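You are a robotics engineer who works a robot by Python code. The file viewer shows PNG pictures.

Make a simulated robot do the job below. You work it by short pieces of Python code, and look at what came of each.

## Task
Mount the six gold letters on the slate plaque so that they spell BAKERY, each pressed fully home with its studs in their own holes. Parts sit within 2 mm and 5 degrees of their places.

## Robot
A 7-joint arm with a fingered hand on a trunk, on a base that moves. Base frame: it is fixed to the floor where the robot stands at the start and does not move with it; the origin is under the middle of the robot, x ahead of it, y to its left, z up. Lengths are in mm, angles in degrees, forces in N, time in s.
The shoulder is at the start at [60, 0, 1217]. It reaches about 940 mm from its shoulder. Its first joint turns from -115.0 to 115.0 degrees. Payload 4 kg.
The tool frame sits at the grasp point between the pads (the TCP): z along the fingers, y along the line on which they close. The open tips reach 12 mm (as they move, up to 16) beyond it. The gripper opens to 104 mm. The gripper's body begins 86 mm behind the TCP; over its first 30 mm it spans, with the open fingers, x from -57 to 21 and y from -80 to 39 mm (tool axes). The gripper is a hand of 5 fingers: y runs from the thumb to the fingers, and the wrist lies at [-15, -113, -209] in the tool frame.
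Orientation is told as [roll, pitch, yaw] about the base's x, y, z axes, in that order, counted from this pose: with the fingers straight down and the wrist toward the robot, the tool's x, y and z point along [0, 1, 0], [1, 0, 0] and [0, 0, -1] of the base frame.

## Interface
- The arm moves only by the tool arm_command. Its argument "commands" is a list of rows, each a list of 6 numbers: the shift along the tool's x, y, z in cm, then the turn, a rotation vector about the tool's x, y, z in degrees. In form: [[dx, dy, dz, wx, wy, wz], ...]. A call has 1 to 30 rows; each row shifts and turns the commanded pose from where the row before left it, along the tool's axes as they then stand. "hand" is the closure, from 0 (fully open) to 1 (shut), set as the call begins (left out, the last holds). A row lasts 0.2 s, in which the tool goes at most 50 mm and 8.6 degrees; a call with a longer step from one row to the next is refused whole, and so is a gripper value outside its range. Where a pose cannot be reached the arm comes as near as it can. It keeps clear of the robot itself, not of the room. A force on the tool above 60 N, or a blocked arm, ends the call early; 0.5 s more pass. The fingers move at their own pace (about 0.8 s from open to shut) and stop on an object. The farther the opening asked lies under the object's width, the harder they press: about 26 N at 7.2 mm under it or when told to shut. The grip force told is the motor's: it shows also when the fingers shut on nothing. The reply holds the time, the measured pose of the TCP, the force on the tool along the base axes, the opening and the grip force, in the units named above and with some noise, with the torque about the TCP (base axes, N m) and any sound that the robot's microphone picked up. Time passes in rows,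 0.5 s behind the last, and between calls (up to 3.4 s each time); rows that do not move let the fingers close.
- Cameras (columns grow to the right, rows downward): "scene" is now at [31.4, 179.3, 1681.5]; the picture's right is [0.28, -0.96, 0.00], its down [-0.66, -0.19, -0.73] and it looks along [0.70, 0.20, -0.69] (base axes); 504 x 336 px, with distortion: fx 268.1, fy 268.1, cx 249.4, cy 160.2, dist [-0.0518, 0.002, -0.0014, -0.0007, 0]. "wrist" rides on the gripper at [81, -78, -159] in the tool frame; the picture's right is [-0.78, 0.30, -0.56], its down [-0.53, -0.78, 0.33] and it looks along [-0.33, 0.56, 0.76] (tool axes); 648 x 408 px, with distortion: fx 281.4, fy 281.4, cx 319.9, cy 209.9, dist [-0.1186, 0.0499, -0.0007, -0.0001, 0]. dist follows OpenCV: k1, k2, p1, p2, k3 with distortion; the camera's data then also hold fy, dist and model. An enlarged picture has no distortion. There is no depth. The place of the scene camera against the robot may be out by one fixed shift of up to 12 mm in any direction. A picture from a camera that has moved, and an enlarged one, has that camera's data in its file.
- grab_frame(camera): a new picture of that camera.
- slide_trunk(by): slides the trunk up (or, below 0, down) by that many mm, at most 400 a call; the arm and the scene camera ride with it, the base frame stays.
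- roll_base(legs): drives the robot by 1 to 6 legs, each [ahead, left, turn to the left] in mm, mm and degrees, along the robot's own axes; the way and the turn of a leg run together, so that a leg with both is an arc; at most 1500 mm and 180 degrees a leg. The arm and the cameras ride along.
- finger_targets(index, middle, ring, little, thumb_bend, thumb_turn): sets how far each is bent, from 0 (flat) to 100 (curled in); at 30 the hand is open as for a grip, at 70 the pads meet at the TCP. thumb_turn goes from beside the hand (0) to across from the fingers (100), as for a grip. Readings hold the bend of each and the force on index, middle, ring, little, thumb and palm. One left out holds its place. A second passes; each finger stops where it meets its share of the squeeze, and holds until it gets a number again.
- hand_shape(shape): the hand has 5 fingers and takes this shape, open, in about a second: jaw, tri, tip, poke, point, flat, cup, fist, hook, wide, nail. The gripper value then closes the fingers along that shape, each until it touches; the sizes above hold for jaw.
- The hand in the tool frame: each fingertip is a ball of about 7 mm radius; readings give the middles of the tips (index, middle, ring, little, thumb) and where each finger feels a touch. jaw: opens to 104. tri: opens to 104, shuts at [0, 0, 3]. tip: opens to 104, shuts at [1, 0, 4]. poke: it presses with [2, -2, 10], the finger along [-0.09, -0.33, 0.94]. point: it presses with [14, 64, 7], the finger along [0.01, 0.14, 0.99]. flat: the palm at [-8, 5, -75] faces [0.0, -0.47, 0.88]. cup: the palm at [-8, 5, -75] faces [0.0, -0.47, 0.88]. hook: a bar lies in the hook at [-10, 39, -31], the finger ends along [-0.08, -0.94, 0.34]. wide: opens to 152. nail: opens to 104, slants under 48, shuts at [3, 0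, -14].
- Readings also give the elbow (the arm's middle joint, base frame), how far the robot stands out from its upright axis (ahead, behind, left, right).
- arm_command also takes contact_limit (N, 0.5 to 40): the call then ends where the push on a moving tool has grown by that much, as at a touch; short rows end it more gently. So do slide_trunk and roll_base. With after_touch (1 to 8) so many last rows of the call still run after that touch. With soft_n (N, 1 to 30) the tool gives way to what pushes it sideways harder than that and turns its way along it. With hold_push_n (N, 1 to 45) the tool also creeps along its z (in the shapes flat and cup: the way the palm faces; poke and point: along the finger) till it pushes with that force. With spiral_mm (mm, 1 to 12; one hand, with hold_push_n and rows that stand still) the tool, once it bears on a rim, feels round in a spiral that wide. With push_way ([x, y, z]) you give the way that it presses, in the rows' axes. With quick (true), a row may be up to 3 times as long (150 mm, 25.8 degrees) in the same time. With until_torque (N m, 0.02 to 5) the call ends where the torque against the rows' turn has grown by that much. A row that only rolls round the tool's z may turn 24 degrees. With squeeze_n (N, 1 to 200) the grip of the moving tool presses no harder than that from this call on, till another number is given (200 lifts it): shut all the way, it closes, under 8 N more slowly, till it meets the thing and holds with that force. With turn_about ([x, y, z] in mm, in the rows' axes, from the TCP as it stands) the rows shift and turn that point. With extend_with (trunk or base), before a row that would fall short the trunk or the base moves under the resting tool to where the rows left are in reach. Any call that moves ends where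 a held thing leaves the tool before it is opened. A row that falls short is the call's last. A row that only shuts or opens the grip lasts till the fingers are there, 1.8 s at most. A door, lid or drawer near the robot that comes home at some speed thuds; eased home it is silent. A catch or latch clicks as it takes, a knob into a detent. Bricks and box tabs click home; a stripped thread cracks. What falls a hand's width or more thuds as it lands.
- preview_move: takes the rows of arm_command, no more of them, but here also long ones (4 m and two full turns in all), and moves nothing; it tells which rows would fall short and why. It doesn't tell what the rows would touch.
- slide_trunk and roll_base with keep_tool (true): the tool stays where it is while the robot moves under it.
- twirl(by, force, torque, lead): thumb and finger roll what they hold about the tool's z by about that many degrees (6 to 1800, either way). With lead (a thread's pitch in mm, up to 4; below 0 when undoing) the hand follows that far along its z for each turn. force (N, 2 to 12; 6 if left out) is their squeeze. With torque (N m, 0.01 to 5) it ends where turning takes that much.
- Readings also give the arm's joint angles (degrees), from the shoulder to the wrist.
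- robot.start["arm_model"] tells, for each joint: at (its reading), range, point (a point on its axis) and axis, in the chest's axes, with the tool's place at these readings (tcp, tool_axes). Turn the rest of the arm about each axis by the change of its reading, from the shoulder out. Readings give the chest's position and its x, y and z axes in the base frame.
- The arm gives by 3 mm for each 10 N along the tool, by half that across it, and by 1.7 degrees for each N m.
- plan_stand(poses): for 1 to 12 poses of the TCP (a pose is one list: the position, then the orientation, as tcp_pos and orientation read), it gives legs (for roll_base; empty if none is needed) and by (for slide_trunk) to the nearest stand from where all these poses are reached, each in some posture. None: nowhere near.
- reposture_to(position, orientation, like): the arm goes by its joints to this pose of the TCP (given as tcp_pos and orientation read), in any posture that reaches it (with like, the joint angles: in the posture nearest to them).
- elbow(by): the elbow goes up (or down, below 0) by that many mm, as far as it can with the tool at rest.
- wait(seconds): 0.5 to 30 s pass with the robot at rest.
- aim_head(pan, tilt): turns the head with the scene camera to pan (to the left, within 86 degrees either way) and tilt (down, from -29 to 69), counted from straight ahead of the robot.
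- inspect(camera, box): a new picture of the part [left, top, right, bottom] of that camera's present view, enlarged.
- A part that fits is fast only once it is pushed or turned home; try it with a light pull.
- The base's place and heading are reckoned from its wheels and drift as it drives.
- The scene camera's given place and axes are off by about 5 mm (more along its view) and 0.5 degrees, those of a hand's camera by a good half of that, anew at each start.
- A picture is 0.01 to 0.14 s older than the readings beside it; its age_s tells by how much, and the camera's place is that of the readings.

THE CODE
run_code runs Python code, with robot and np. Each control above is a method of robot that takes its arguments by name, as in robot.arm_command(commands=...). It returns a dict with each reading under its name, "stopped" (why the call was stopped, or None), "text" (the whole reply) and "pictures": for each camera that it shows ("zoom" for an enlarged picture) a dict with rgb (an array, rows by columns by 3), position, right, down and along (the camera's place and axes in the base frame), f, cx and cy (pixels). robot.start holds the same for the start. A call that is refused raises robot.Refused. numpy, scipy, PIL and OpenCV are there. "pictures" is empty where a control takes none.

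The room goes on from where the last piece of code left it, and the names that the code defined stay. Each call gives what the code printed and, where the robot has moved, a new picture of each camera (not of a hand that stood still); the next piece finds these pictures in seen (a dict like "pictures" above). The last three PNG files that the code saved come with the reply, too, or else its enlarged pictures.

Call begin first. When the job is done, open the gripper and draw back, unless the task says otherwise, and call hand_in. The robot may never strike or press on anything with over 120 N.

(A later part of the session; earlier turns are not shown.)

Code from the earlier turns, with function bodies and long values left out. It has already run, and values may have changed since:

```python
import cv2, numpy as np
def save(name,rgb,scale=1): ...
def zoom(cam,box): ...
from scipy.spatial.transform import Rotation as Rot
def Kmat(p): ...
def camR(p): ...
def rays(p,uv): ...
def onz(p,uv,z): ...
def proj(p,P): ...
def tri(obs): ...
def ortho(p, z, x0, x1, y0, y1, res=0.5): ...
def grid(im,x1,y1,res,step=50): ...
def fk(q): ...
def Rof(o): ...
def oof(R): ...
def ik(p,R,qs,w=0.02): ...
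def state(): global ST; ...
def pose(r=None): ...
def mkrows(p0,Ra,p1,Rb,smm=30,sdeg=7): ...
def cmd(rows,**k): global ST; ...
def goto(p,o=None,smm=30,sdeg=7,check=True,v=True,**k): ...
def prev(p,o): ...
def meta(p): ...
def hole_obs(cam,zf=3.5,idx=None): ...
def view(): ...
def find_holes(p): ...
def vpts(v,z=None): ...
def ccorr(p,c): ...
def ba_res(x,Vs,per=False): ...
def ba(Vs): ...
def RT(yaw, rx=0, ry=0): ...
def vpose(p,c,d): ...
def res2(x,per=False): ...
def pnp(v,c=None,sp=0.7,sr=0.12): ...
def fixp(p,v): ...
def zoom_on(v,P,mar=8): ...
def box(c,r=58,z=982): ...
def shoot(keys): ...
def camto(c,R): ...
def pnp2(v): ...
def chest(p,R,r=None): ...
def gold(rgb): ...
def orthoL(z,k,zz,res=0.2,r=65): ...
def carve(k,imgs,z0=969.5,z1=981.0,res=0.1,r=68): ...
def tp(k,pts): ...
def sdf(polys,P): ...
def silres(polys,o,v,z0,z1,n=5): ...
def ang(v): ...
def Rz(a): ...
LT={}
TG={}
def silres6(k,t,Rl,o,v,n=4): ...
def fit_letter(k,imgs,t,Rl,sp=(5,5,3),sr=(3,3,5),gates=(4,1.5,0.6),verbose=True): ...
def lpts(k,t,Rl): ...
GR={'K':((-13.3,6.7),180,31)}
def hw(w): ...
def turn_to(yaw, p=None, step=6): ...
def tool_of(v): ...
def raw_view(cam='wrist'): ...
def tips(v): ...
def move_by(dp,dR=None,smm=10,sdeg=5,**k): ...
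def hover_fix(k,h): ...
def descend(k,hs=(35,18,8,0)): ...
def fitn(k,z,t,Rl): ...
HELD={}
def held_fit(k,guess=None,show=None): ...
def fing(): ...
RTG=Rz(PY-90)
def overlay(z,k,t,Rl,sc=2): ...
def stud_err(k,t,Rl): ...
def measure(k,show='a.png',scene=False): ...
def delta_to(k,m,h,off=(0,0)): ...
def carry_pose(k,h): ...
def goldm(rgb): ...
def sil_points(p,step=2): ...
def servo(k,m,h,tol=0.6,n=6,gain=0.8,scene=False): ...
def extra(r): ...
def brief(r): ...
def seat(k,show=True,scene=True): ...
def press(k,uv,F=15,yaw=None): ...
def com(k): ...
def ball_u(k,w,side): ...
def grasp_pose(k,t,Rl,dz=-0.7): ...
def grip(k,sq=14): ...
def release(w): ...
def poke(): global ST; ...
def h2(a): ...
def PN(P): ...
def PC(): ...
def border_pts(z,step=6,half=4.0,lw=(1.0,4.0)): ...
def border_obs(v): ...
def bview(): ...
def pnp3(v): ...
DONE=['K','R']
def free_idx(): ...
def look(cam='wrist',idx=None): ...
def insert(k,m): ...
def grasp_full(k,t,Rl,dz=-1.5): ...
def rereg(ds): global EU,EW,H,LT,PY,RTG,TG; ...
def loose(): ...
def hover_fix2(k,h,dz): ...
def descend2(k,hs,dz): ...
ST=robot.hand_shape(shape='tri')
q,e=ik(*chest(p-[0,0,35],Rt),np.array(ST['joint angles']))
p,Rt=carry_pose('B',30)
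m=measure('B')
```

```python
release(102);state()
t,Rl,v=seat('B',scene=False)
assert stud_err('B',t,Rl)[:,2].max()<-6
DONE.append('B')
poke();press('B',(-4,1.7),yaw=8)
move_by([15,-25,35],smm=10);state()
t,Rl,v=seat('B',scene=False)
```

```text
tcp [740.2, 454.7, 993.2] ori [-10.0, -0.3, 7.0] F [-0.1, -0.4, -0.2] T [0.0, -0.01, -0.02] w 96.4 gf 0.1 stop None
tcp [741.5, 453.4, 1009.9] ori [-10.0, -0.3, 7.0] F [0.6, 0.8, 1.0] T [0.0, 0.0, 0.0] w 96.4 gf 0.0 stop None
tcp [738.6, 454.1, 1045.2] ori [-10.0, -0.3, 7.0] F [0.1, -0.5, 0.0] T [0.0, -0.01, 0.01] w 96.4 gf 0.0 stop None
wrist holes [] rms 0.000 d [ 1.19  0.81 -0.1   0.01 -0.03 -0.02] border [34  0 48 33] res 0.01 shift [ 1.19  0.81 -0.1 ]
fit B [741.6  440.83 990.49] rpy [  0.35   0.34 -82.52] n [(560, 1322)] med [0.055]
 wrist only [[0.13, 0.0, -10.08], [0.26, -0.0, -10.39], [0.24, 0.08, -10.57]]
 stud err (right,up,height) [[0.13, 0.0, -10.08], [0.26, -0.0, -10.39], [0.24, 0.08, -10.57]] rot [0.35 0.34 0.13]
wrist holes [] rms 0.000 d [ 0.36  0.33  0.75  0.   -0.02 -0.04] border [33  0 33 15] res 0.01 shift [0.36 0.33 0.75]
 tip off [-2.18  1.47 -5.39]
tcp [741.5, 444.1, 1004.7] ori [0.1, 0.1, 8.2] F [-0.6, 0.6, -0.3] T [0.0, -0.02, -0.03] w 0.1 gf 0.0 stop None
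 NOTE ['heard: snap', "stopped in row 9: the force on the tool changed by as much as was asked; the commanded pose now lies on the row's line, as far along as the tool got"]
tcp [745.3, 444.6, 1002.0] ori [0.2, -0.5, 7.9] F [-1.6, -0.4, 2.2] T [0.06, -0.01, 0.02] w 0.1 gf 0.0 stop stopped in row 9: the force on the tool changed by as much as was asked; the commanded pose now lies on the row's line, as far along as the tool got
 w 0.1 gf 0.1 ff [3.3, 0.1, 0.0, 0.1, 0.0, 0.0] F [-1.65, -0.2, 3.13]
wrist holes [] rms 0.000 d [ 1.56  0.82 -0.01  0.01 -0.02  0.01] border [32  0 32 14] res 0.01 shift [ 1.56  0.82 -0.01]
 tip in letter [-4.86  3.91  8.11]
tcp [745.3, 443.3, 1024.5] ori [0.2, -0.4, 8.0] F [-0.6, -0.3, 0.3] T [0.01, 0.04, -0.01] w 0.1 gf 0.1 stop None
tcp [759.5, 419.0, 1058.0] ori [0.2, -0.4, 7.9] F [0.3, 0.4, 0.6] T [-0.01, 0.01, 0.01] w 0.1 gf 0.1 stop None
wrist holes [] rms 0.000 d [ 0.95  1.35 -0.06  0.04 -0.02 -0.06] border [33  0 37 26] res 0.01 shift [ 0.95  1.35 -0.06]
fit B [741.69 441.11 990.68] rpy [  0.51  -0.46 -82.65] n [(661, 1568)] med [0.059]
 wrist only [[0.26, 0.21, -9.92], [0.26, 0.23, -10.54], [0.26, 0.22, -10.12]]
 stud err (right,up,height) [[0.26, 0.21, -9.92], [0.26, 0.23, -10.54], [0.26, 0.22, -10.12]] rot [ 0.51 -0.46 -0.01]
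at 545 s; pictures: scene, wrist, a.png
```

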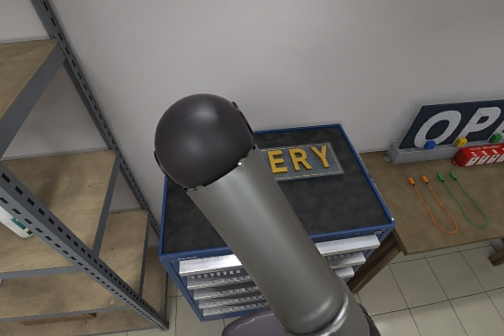

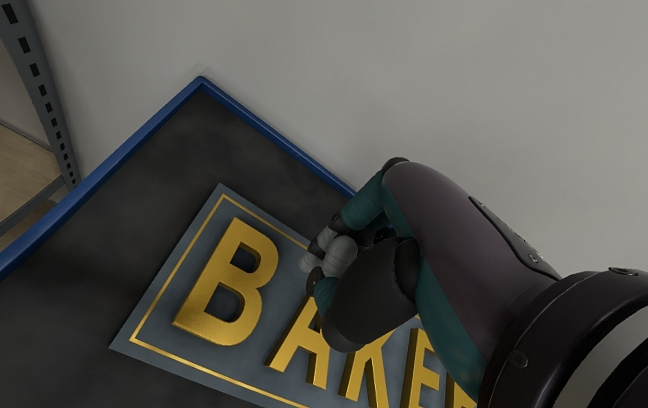

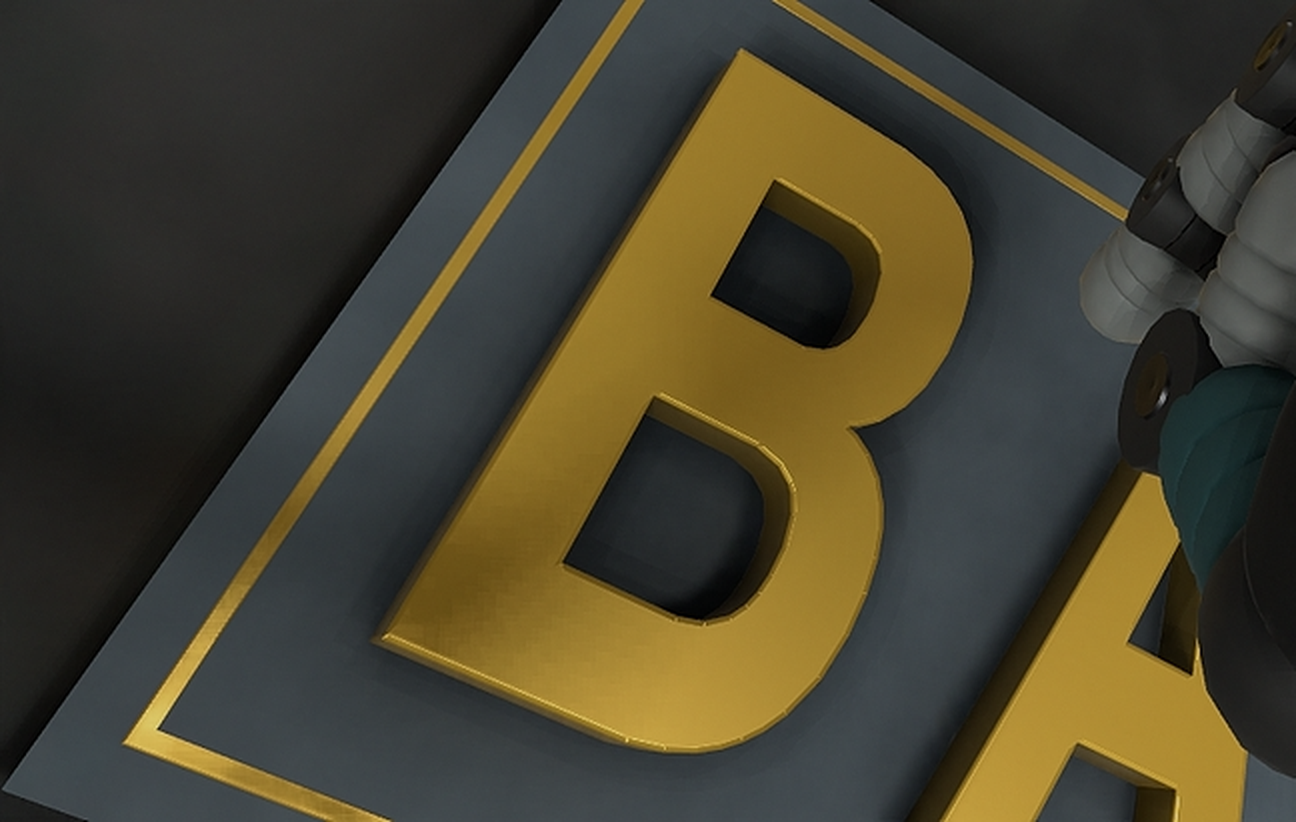

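```python
import io,contextlib
def press_q(k,uv,yaw):
    buf=io.StringIO()
    with contextlib.redirect_stdout(buf): press(k,uv,yaw=yaw)
    L=buf.getvalue().split('\n');print(k,uv,'SNAP' if 'heard' in buf.getvalue() else 'silent',[l for l in L if 'tip in' in l or 'heard' in l],ST['joint angles'])
turn_to(60,[750,420,1060])
PP={'B':[(-10,38),(-21,-20),(19,-14)],'A':[(0,37),(-17,-28),(13,-12)],'K':[(-20,0),(12,37),(15,-37)],'E':[(-16,37),(-16,-37),(11,0.5)],'R':[(-20,35),(-21.5,-37),(17,10)],'Y':[(-17,37),(17,37),(0,-37)]}
for k in 'BAKERY':
    for uv in PP[k]: press_q(k,uv,60)
```

```text
tcp [749.1, 420.4, 1061.3] ori [-0.1, 0.0, 60.1] F [-0.5, 0.2, -0.6] T [-0.01, -0.01, -0.01] w 0.1 gf 0.0 stop None q [5.4, 42.6, 21.0, 85.3, 23.9, 28.9, -64.1] elbow [450.1, 179.4, 1471.3]
B (-10, 38) silent [' tip in letter [-11.54  41.35   9.09]'] [0.3, 50.8, 18.4, 76.8, 23.9, 27.9, -62.9]
B (-21, -20) silent [' tip in letter [-23.78 -16.6    7.48]'] [0.9, 45.1, 21.2, 88.7, 24.5, 21.4, -62.5]
B (19, -14) silent [' tip in letter [ 15.1  -12.6    8.74]'] [7.9, 45.2, 24.5, 90.0, 24.0, 22.4, -66.7]
A (0, 37) silent [' tip in letter [-0.44 37.71  8.39]'] [13.0, 50.4, 23.8, 79.3, 21.3, 30.9, -69.6]
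A (-17, -28) silent [' tip in letter [-21.76 -25.33   9.23]'] [16.5, 44.0, 28.9, 94.2, 23.0, 22.6, -71.2]
A (13, -12) silent [' tip in letter [ 12.14 -12.46   8.91]'] [19.5, 45.6, 28.8, 91.1, 21.5, 26.1, -72.6]
K (-20, 0) silent [' tip in letter [-21.24  -0.34   8.74]'] [25.5, 47.2, 30.0, 88.6, 20.4, 30.1, -76.3]
K (12, 37) silent [' tip in letter [10.71 37.87  8.94]'] [25.2, 52.2, 28.1, 77.8, 18.1, 36.6, -75.8]
K (15, -37) silent [' tip in letter [ 13.75 -34.1    8.5 ]'] [33.6, 45.1, 33.7, 94.8, 20.0, 29.6, -80.8]
E (-16, 37) silent [' tip in letter [-16.59  37.97   9.54]'] [31.1, 53.7, 29.7, 76.0, 16.3, 39.9, -79.1]
E (-16, -37) silent [' tip in letter [-16.79 -35.73   9.26]'] [39.1, 46.1, 34.3, 93.1, 18.4, 33.1, -83.2]
E (11, 0.5) silent [' tip in letter [13.07  0.33  9.43]'] [38.1, 50.8, 32.6, 82.8, 16.2, 39.2, -82.9]
R (-20, 35) silent [' tip in letter [-21.64  34.09   9.18]'] [37.9, 56.7, 30.9, 69.9, 14.0, 47.9, -83.4]
R (-21.5, -37) silent [' tip in letter [-20.4  -37.25   9.87]'] [46.7, 49.4, 34.7, 87.4, 16.1, 40.5, -88.3]
R (17, 10) silent [' tip in letter [15.4  14.22  9.03]'] [43.1, 56.0, 32.0, 72.0, 13.4, 48.6, -86.2]
Y (-17, 37) silent [' tip in letter [-16.62  40.3    8.86]'] [42.3, 62.0, 30.5, 58.7, 11.7, 56.7, -86.5]
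Y (17, 37) silent [' tip in letter [16.37 38.17  8.59]'] [43.6, 64.6, 30.2, 53.2, 11.0, 61.2, -88.2]
Y (0, -37) silent [' tip in letter [ -2.36 -35.02   8.38]'] [52.2, 54.5, 33.1, 75.8, 13.1, 51.4, -92.7]
at 675 s; pictures: scene, wrist, 1929_zoom.png, 1930_zoom.png, 1931_zoom.png
```

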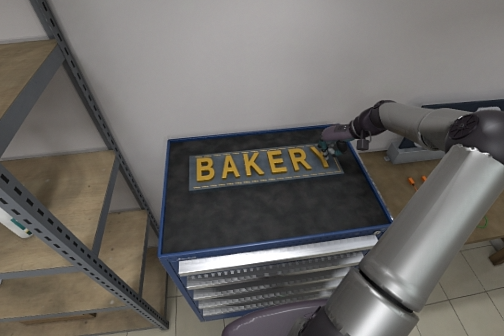

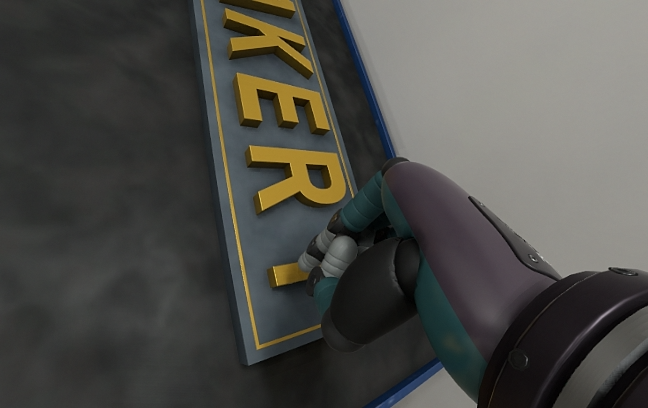

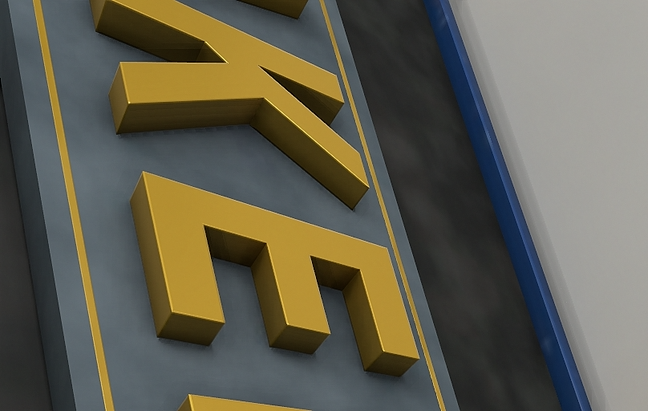

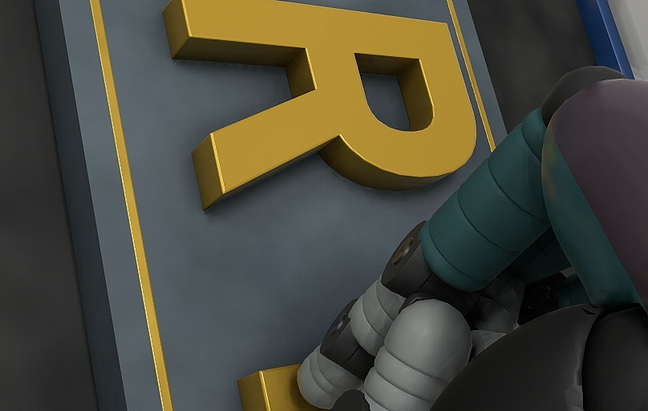

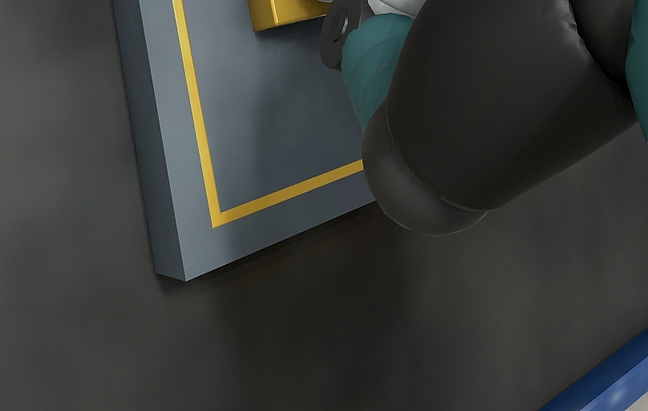

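```python
move_by([0,0,45],smm=15)
ST=robot.hand_shape(shape='tri');cmd([[0]*6]*4,hand=hw(34))
LT['Y']=(TG['Y'].copy(),RTG.copy());GR['Y']=((0,-12),180,16)
_gp=grasp_pose
def grasp_pose(k,t,Rl,dz=1.0): return _gp(k,t,Rl,dz)
p,yaw=grasp_pose('Y',*LT['Y']);turn_to(yaw,p+[0,0,45])
ok=descend('Y',(20,8,0));print(ok)
if ok:
    cmd([[0]*6]*8,hand=1,squeeze_n=6);fing()
    r=move_by([0,0,5],smm=0.5,contact_limit=2.5);state();fing()
    t,Rl,v=seat('Y',scene=False)
    release(34);state();t,Rl,v=seat('Y',scene=False)
```

```text
tcp [759.4, 42.2, 1069.6] ori [-0.1, 0.4, 60.1] F [-0.6, 0.2, -0.3] T [0.02, -0.06, 0.01] w 0.1 gf 0.1 stop None
tcp [780.6, 41.8, 1036.0] ori [-0.2, -0.2, 97.4] F [0.3, -0.1, 0.3] T [0.01, 0.0, -0.01] w 34.9 gf 0.2 stop None q [43.1, 67.3, 35.5, 47.4, 1.6, 85.7, -113.2] elbow [476.5, -16.4, 1350.1]
fit Y [793.23  45.6  989.5 ] rpy [  0.77   0.82 -82.93] n [(351, 1061)] med [0.025]
goal [781.32  44.13 990.34] 97.06653288496312 tool [ 780.15   42.11 1034.5 ] [-0.13 -0.22 97.4 ]
tcp [781.9, 45.3, 1011.2] ori [0.0, 0.2, 97.0] F [0.6, 0.5, 0.0] T [-0.01, 0.0, 0.0] w 34.9 gf 0.0 stop None
fit Y [793.68  45.08 990.84] rpy [  0.23   0.76 -82.73] n [(275, 961)] med [0.014]
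goal [781.78  43.56 991.8 ] 97.27125637247775 tool [ 782.42   45.27 1012.08] [ 0.09  0.14 97.1 ]
tcp [780.8, 43.9, 1000.2] ori [0.1, 0.1, 97.0] F [-0.5, -0.7, -0.1] T [-0.02, 0.02, -0.03] w 34.9 gf 0.0 stop None
fit Y [793.97  44.39 990.25] rpy [  0.19   1.08 -82.66] n [(268, 953)] med [0.02]
goal [782.07  42.86 991.21] 97.33814701089238 tool [781.13  42.06 999.34] [ 0.02  0.1  97.15]
tcp [783.3, 45.0, 991.7] ori [0.2, 0.1, 97.5] F [0.3, 0.4, 1.8] T [0.01, 0.01, 0.01] w 35.4 gf 0.0 stop None
fit Y [793.56  44.47 990.58] rpy [  1.2    1.23 -83.11] n [(279, 966)] med [0.027]
goal [781.65  43.03 991.33] 96.89282039044872 tool [782.56  44.26 991.35] [ 0.12  0.06 97.65]
left [-0.92 -1.23 -0.02]
[[-24.82 -20.33  -3.04]
 [-26.16  -2.16  -3.69]
 [ 25.02 -10.23  -1.25]]
True
 w 14.0 gf 6.0 ff [2.5, 2.0, 0.0, 0.0, 6.4, 0.0] F [0.06, -0.73, 2.57]
 NOTE ["stopped in row 7: the force on the tool changed by as much as was asked; the commanded pose now lies on the row's line, as far along as the tool got"]
tcp [782.7, 43.9, 992.2] ori [0.1, -0.3, 97.5] F [-1.0, 1.1, -1.2] T [0.01, 0.02, 0.0] w 13.9 gf 5.5 stop stopped in row 7: the force on the tool changed by as much as was asked; the commanded pose now lies on the row's line, as far along as the tool got
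 w 13.4 gf 5.5 ff [3.2, 2.5, 0.0, 0.0, 4.2, 0.1] F [-0.9, 1.16, -1.07]
wrist holes [] rms 0.000 d [ 0.    0.26 -0.43  0.01  0.01  0.01] border [  0  32 120  58] res 0.01 shift [ 0.    0.26 -0.43]
fit Y [793.04  44.5  990.42] rpy [  1.27   0.64 -83.27] n [(262, 1019)] med [0.035]
 wrist only [[-0.18, 0.9, -9.33], [-0.22, 0.41, -9.78], [-1.09, 0.72, -11.34]]
 stud err (right,up,height) [[-0.18, 0.9, -9.33], [-0.22, 0.41, -9.78], [-1.09, 0.72, -11.34]] rot [ 1.27  0.64 -0.62]
tcp [782.9, 43.4, 992.5] ori [0.1, -0.3, 97.5] F [-0.3, 0.5, 0.2] T [-0.01, 0.0, -0.04] w 34.5 gf 0.0 stop None
tcp [782.7, 43.0, 1008.3] ori [0.1, -0.3, 97.5] F [-0.2, 0.7, -0.3] T [-0.02, -0.02, -0.01] w 34.5 gf 0.1 stop None
tcp [781.5, 45.0, 1042.9] ori [0.1, -0.3, 97.5] F [-0.3, 0.0, -0.5] T [-0.01, -0.01, -0.01] w 34.5 gf 0.0 stop None
wrist holes [] rms 0.000 d [-0.61 -0.7   0.76 -0.01 -0.   -0.04] border [  0  34 120  69] res 0.02 shift [-0.61 -0.7   0.76]
fit Y [792.84  43.9  991.63] rpy [  0.48   1.27 -82.84] n [(377, 1117)] med [0.024]
 wrist only [[-0.16, 0.17, -8.47], [-0.2, -0.01, -9.35], [-0.47, 0.12, -9.58]]
 stud err (right,up,height) [[-0.16, 0.17, -8.47], [-0.2, -0.01, -9.35], [-0.47, 0.12, -9.58]] rot [ 0.48  1.27 -0.19]
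at 696 s; pictures: scene, wrist, a.png
```

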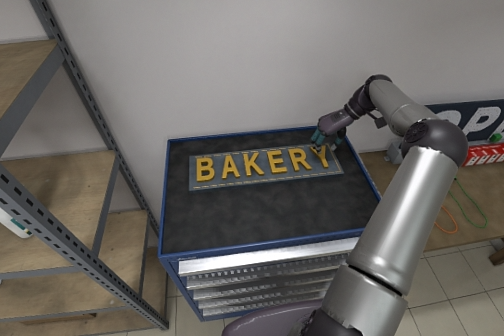

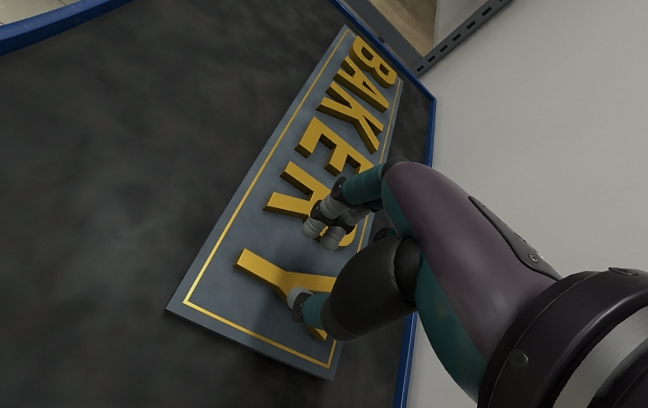

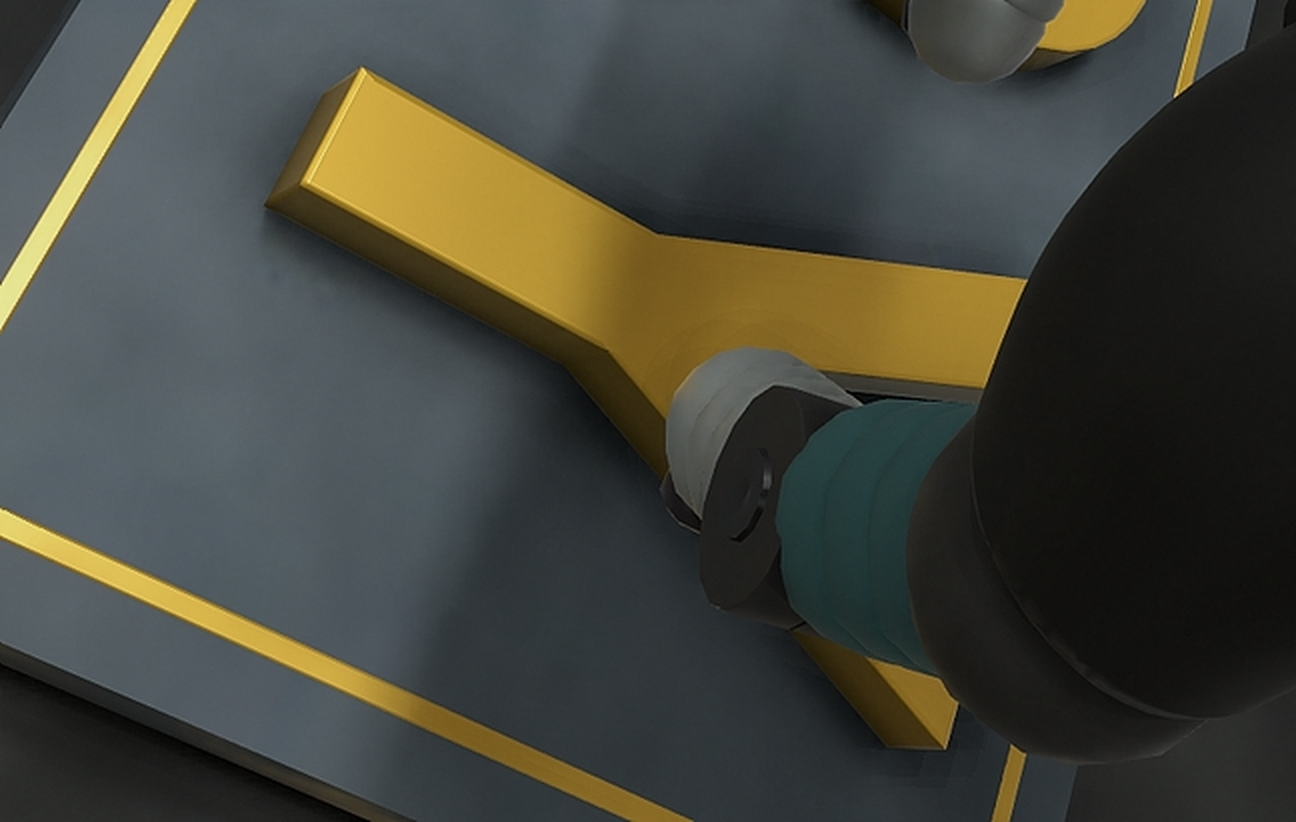

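```python
poke();press_q('Y',(0,1),70)
move_by([-20,0,60],smm=20)
ST=robot.hand_shape(shape='jaw');cmd([[0]*6]*4,hand=0,squeeze_n=200)
FI={k:[] for k in 'BAKERY'}
for p,yaw,keys in [([780,-20,1110],45,'ERY'),([800,60,1120],8,'KERY'),([790,220,1120],8,'BAKE'),([770,340,1110],30,'BA'),([760,200,1110],80,'BAKE'),([720,150,1110],-30,'ERY')]:
    turn_to(yaw,p);state();v=look()
    for k in keys: FI[k].append(zoom_on(v,lpts(k,TG[k],RTG)))
for k in 'BAKERY':
    t,Rl=fit_letter(k,FI[k],TG[k],RTG,sp=(3,3,3),sr=(3,3,3),gates=(2,0.6))
    print(k,'offset',(t-TG[k])@RTG,'rot',Rot.from_matrix(RTG.T@Rl).as_euler('xyz',degrees=True),'stud depth',stud_err(k,t,Rl)[:,2])
```

```text
Y (0, 1) silent [' tip in letter [-0.65  2.89  9.21]'] [46.6, 62.7, 33.5, 59.3, 8.8, 63.9, -95.6]
tcp [779.0, 46.9, 1083.6] ori [0.1, -0.3, 69.9] F [-0.4, -0.5, -0.3] T [-0.01, -0.02, 0.0] w 0.0 gf 0.0 stop None
tcp [779.9, -21.5, 1110.2] ori [0.3, -0.1, 45.2] F [-0.8, 0.3, -0.6] T [-0.02, -0.01, 0.0] w 95.8 gf 0.0 stop None q [54.2, 48.8, 30.8, 67.8, 15.1, 56.7, -79.7] elbow [395.4, -20.9, 1443.6]
wrist holes [] rms 0.000 d [ 0.14  0.05 -0.56  0.07  0.02 -0.1 ] border [  0  30  86 108] res 0.02 shift [ 0.14  0.05 -0.56]
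tcp [800.9, 61.6, 1119.6] ori [0.0, 0.0, 7.9] F [0.6, -0.4, 0.7] T [-0.02, 0.0, 0.01] w 95.8 gf 0.1 stop None q [33.5, 33.9, 13.6, 86.8, 15.6, 26.8, -36.5] elbow [388.2, 83.5, 1503.1]
wrist holes [] rms 0.000 d [-0.26  0.91  0.19  0.11  0.01 -0.06] border [ 0 19 61 87] res 0.02 shift [-0.26  0.91  0.19]
tcp [789.8, 220.4, 1121.0] ori [0.0, 0.0, 7.9] F [-0.2, 0.6, 0.1] T [-0.02, -0.03, 0.02] w 95.8 gf 0.1 stop None q [6.3, 29.1, 1.3, 93.6, 7.9, 20.6, -12.1] elbow [382.3, 174.0, 1521.4]
wrist holes [] rms 0.000 d [-0.14 -0.18  0.77  0.03  0.02 -0.11] border [ 0 25 68 91] res 0.02 shift [-0.14 -0.18  0.77]
tcp [767.9, 339.4, 1106.5] ori [-0.2, 0.1, 30.2] F [-0.1, 0.7, 1.3] T [0.0, 0.02, -0.02] w 95.8 gf 0.0 stop None q [6.9, 32.4, 15.5, 92.0, 8.0, 21.4, -25.5] elbow [401.8, 171.3, 1507.1]
wrist holes [] rms 0.000 d [-0.49  0.47 -0.28  0.02  0.04 -0.08] border [31  0 57 84] res 0.02 shift [-0.49  0.47 -0.28]
tcp [763.6, 198.3, 1110.5] ori [-0.1, 0.3, 79.9] F [0.6, 0.0, -0.2] T [0.02, 0.0, -0.03] w 95.8 gf 0.0 stop None q [41.4, 48.8, 43.3, 73.9, 6.1, 61.3, -86.1] elbow [431.3, 21.8, 1445.5]
wrist holes [] rms 0.000 d [-0.78 -0.25  0.35  0.02  0.02 -0.09] border [  6   0 106  85] res 0.02 shift [-0.78 -0.25  0.35]
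tcp [719.0, 150.3, 1109.0] ori [0.1, 0.2, -30.0] F [-0.1, -0.4, -0.3] T [-0.05, 0.0, 0.01] w 95.8 gf 0.0 stop None q [-29.9, 27.0, -42.6, 107.5, -3.7, 20.1, 36.6] elbow [338.6, 267.1, 1528.4]
wrist holes [] rms 0.000 d [-0.    0.07  0.03 -0.02  0.   -0.13] border [ 0 14 73 87] res 0.02 shift [-0.    0.07  0.03]
fit B [741.69 441.17 991.29] rpy [ -0.05  -0.2  -82.71] n [(186, 1447), (733, 1678), (623, 1767)] med [0.118, 0.045, 0.079]
B offset [0.05 0.03 0.41] rot [-0.05 -0.2  -0.07] stud depth [-9.66 -9.64 -9.51]
fit A [751.98 361.69 991.31] rpy [ -0.1   -0.03 -82.6 ] n [(580, 1530), (604, 1454), (630, 1771)] med [0.19, 0.067, 0.086]
A offset [0.11 0.07 0.44] rot [-0.1  -0.03  0.04] stud depth [-9.63 -9.52 -9.54]
fit K [762.18 281.81 991.68] rpy [ -0.21   0.09 -82.64] n [(257, 1579), (623, 1842), (674, 1669)] med [0.084, 0.055, 0.084]
K offset [ 0.56 -0.05  0.8 ] rot [-0.21  0.09  0.  ] stud depth [-9.16 -9.37 -9.07]
fit E [772.37 202.84 991.45] rpy [  0.24  -0.56 -82.79] n [(881, 1511), (623, 1571), (579, 1710), (923, 1599), (715, 1797)] med [0.125, 0.077, 0.113, 0.078, 0.12]
E offset [ 0.11 -0.04  0.58] rot [ 0.24 -0.56 -0.15] stud depth [-9.47 -9.76 -9.28]
fit R [782.69 123.24 991.47] rpy [  0.02  -0.19 -82.36] n [(823, 1473), (613, 1742), (676, 1829)] med [0.107, 0.075, 0.108]
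R offset [ 0.3  -0.    0.59] rot [ 0.02 -0.19  0.29] stud depth [-9.47 -9.49 -9.34]
fit Y [792.93  44.1  991.34] rpy [ -0.06  -0.05 -82.74] n [(654, 1207), (448, 1367), (407, 1288)] med [0.058, 0.068, 0.163]
Y offset [0.02 0.02 0.47] rot [-0.06 -0.05 -0.09] stud depth [-9.6  -9.56 -9.49]
at 735 s; pictures: scene, wrist, 2075_zoom.png, 2076_zoom.png, 2077_zoom.png
```

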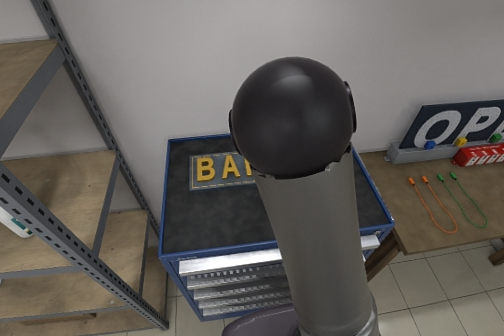

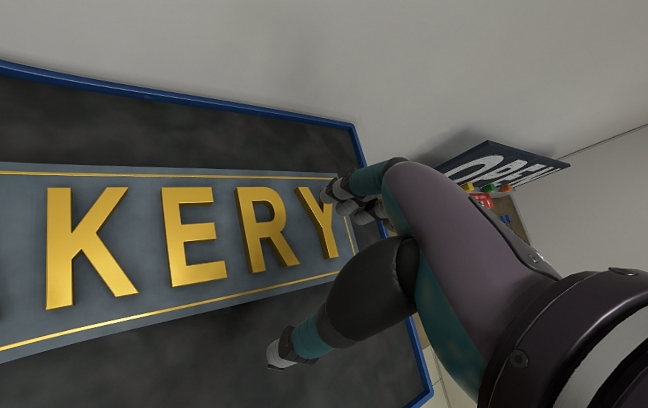

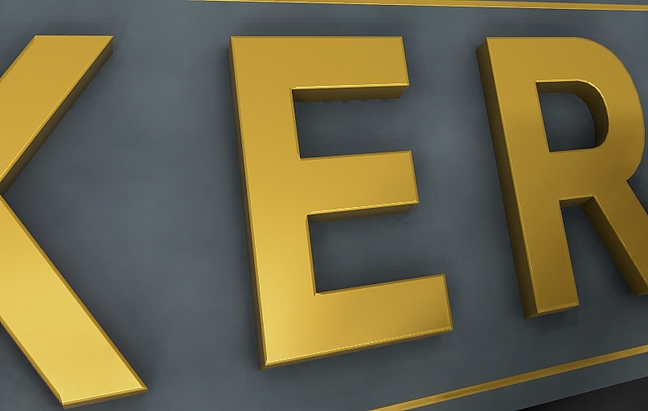

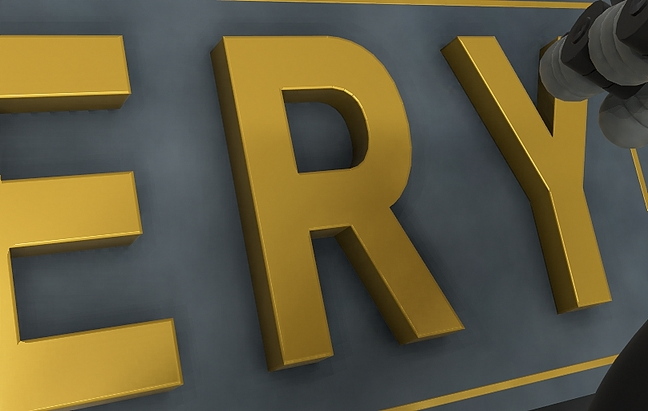

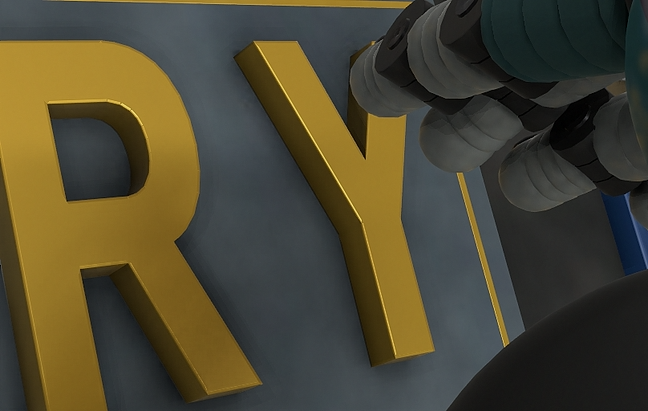

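```python
turn_to(8,[720,80,1200]);turn_to(8,[640,-60,1260])
robot.aim_head(pan=-12,tilt=48);state()
vs=raw_view('scene');z=zoom_on(vs,[PC()+RTG@np.array([a,b,0]) for a in(-300,300) for b in (-120,150)],mar=4);save('a.png',z['rgb'],2.5)
print(ST['width'],ST['ft_force'],ST['tcp_pos'])
```

```text
tcp [719.2, 79.6, 1201.5] ori [-0.3, 0.0, 8.0] F [0.2, 0.0, -0.7] T [0.03, 0.01, 0.0] w 95.8 gf 0.1 stop None q [23.9, 15.0, -0.9, 98.6, 26.7, 34.8, -42.9] elbow [298.6, 145.2, 1552.1]
tcp [638.7, -62.1, 1256.5] ori [0.3, -0.2, 8.1] F [0.7, 0.7, 0.2] T [0.0, -0.02, -0.01] w 95.8 gf 0.1 stop None q [42.5, 11.9, -6.1, 93.1, 35.9, 54.3, -64.5] elbow [271.1, 129.3, 1553.5]
95.8 [-0.6, 0.6, -0.6] [639.0, -62.1, 1256.5]
at 743 s; pictures: scene, wrist, a.png
```

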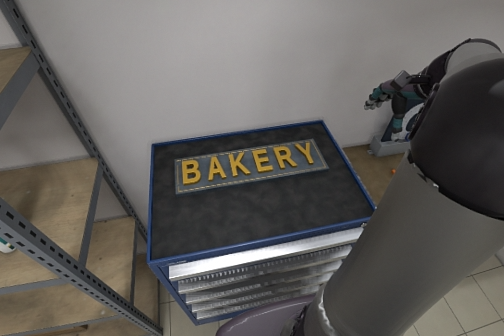

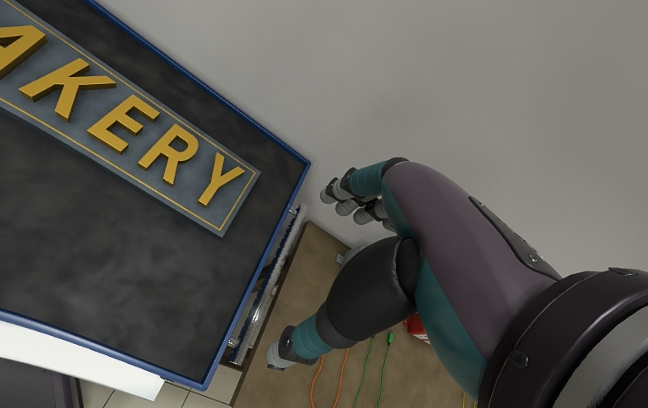

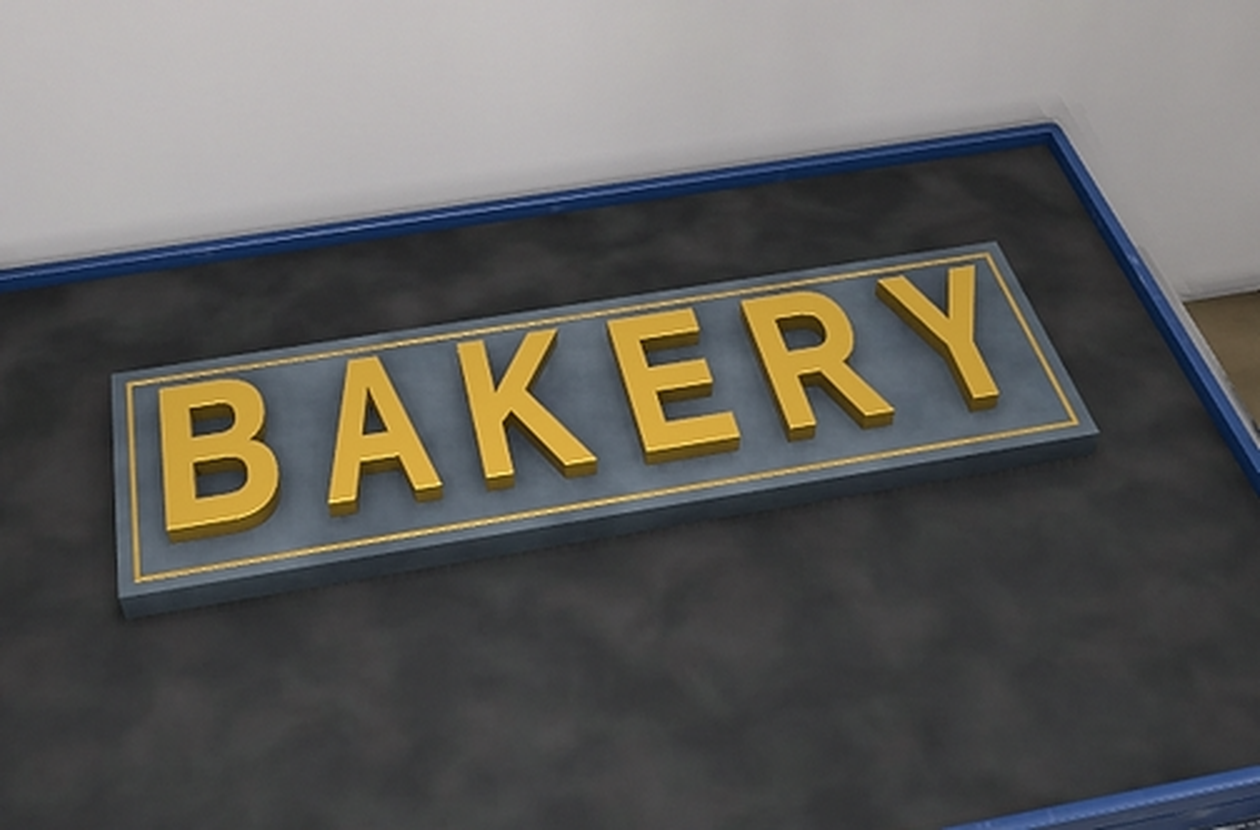

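Request:
hand_in()

```text
Handed in.
```

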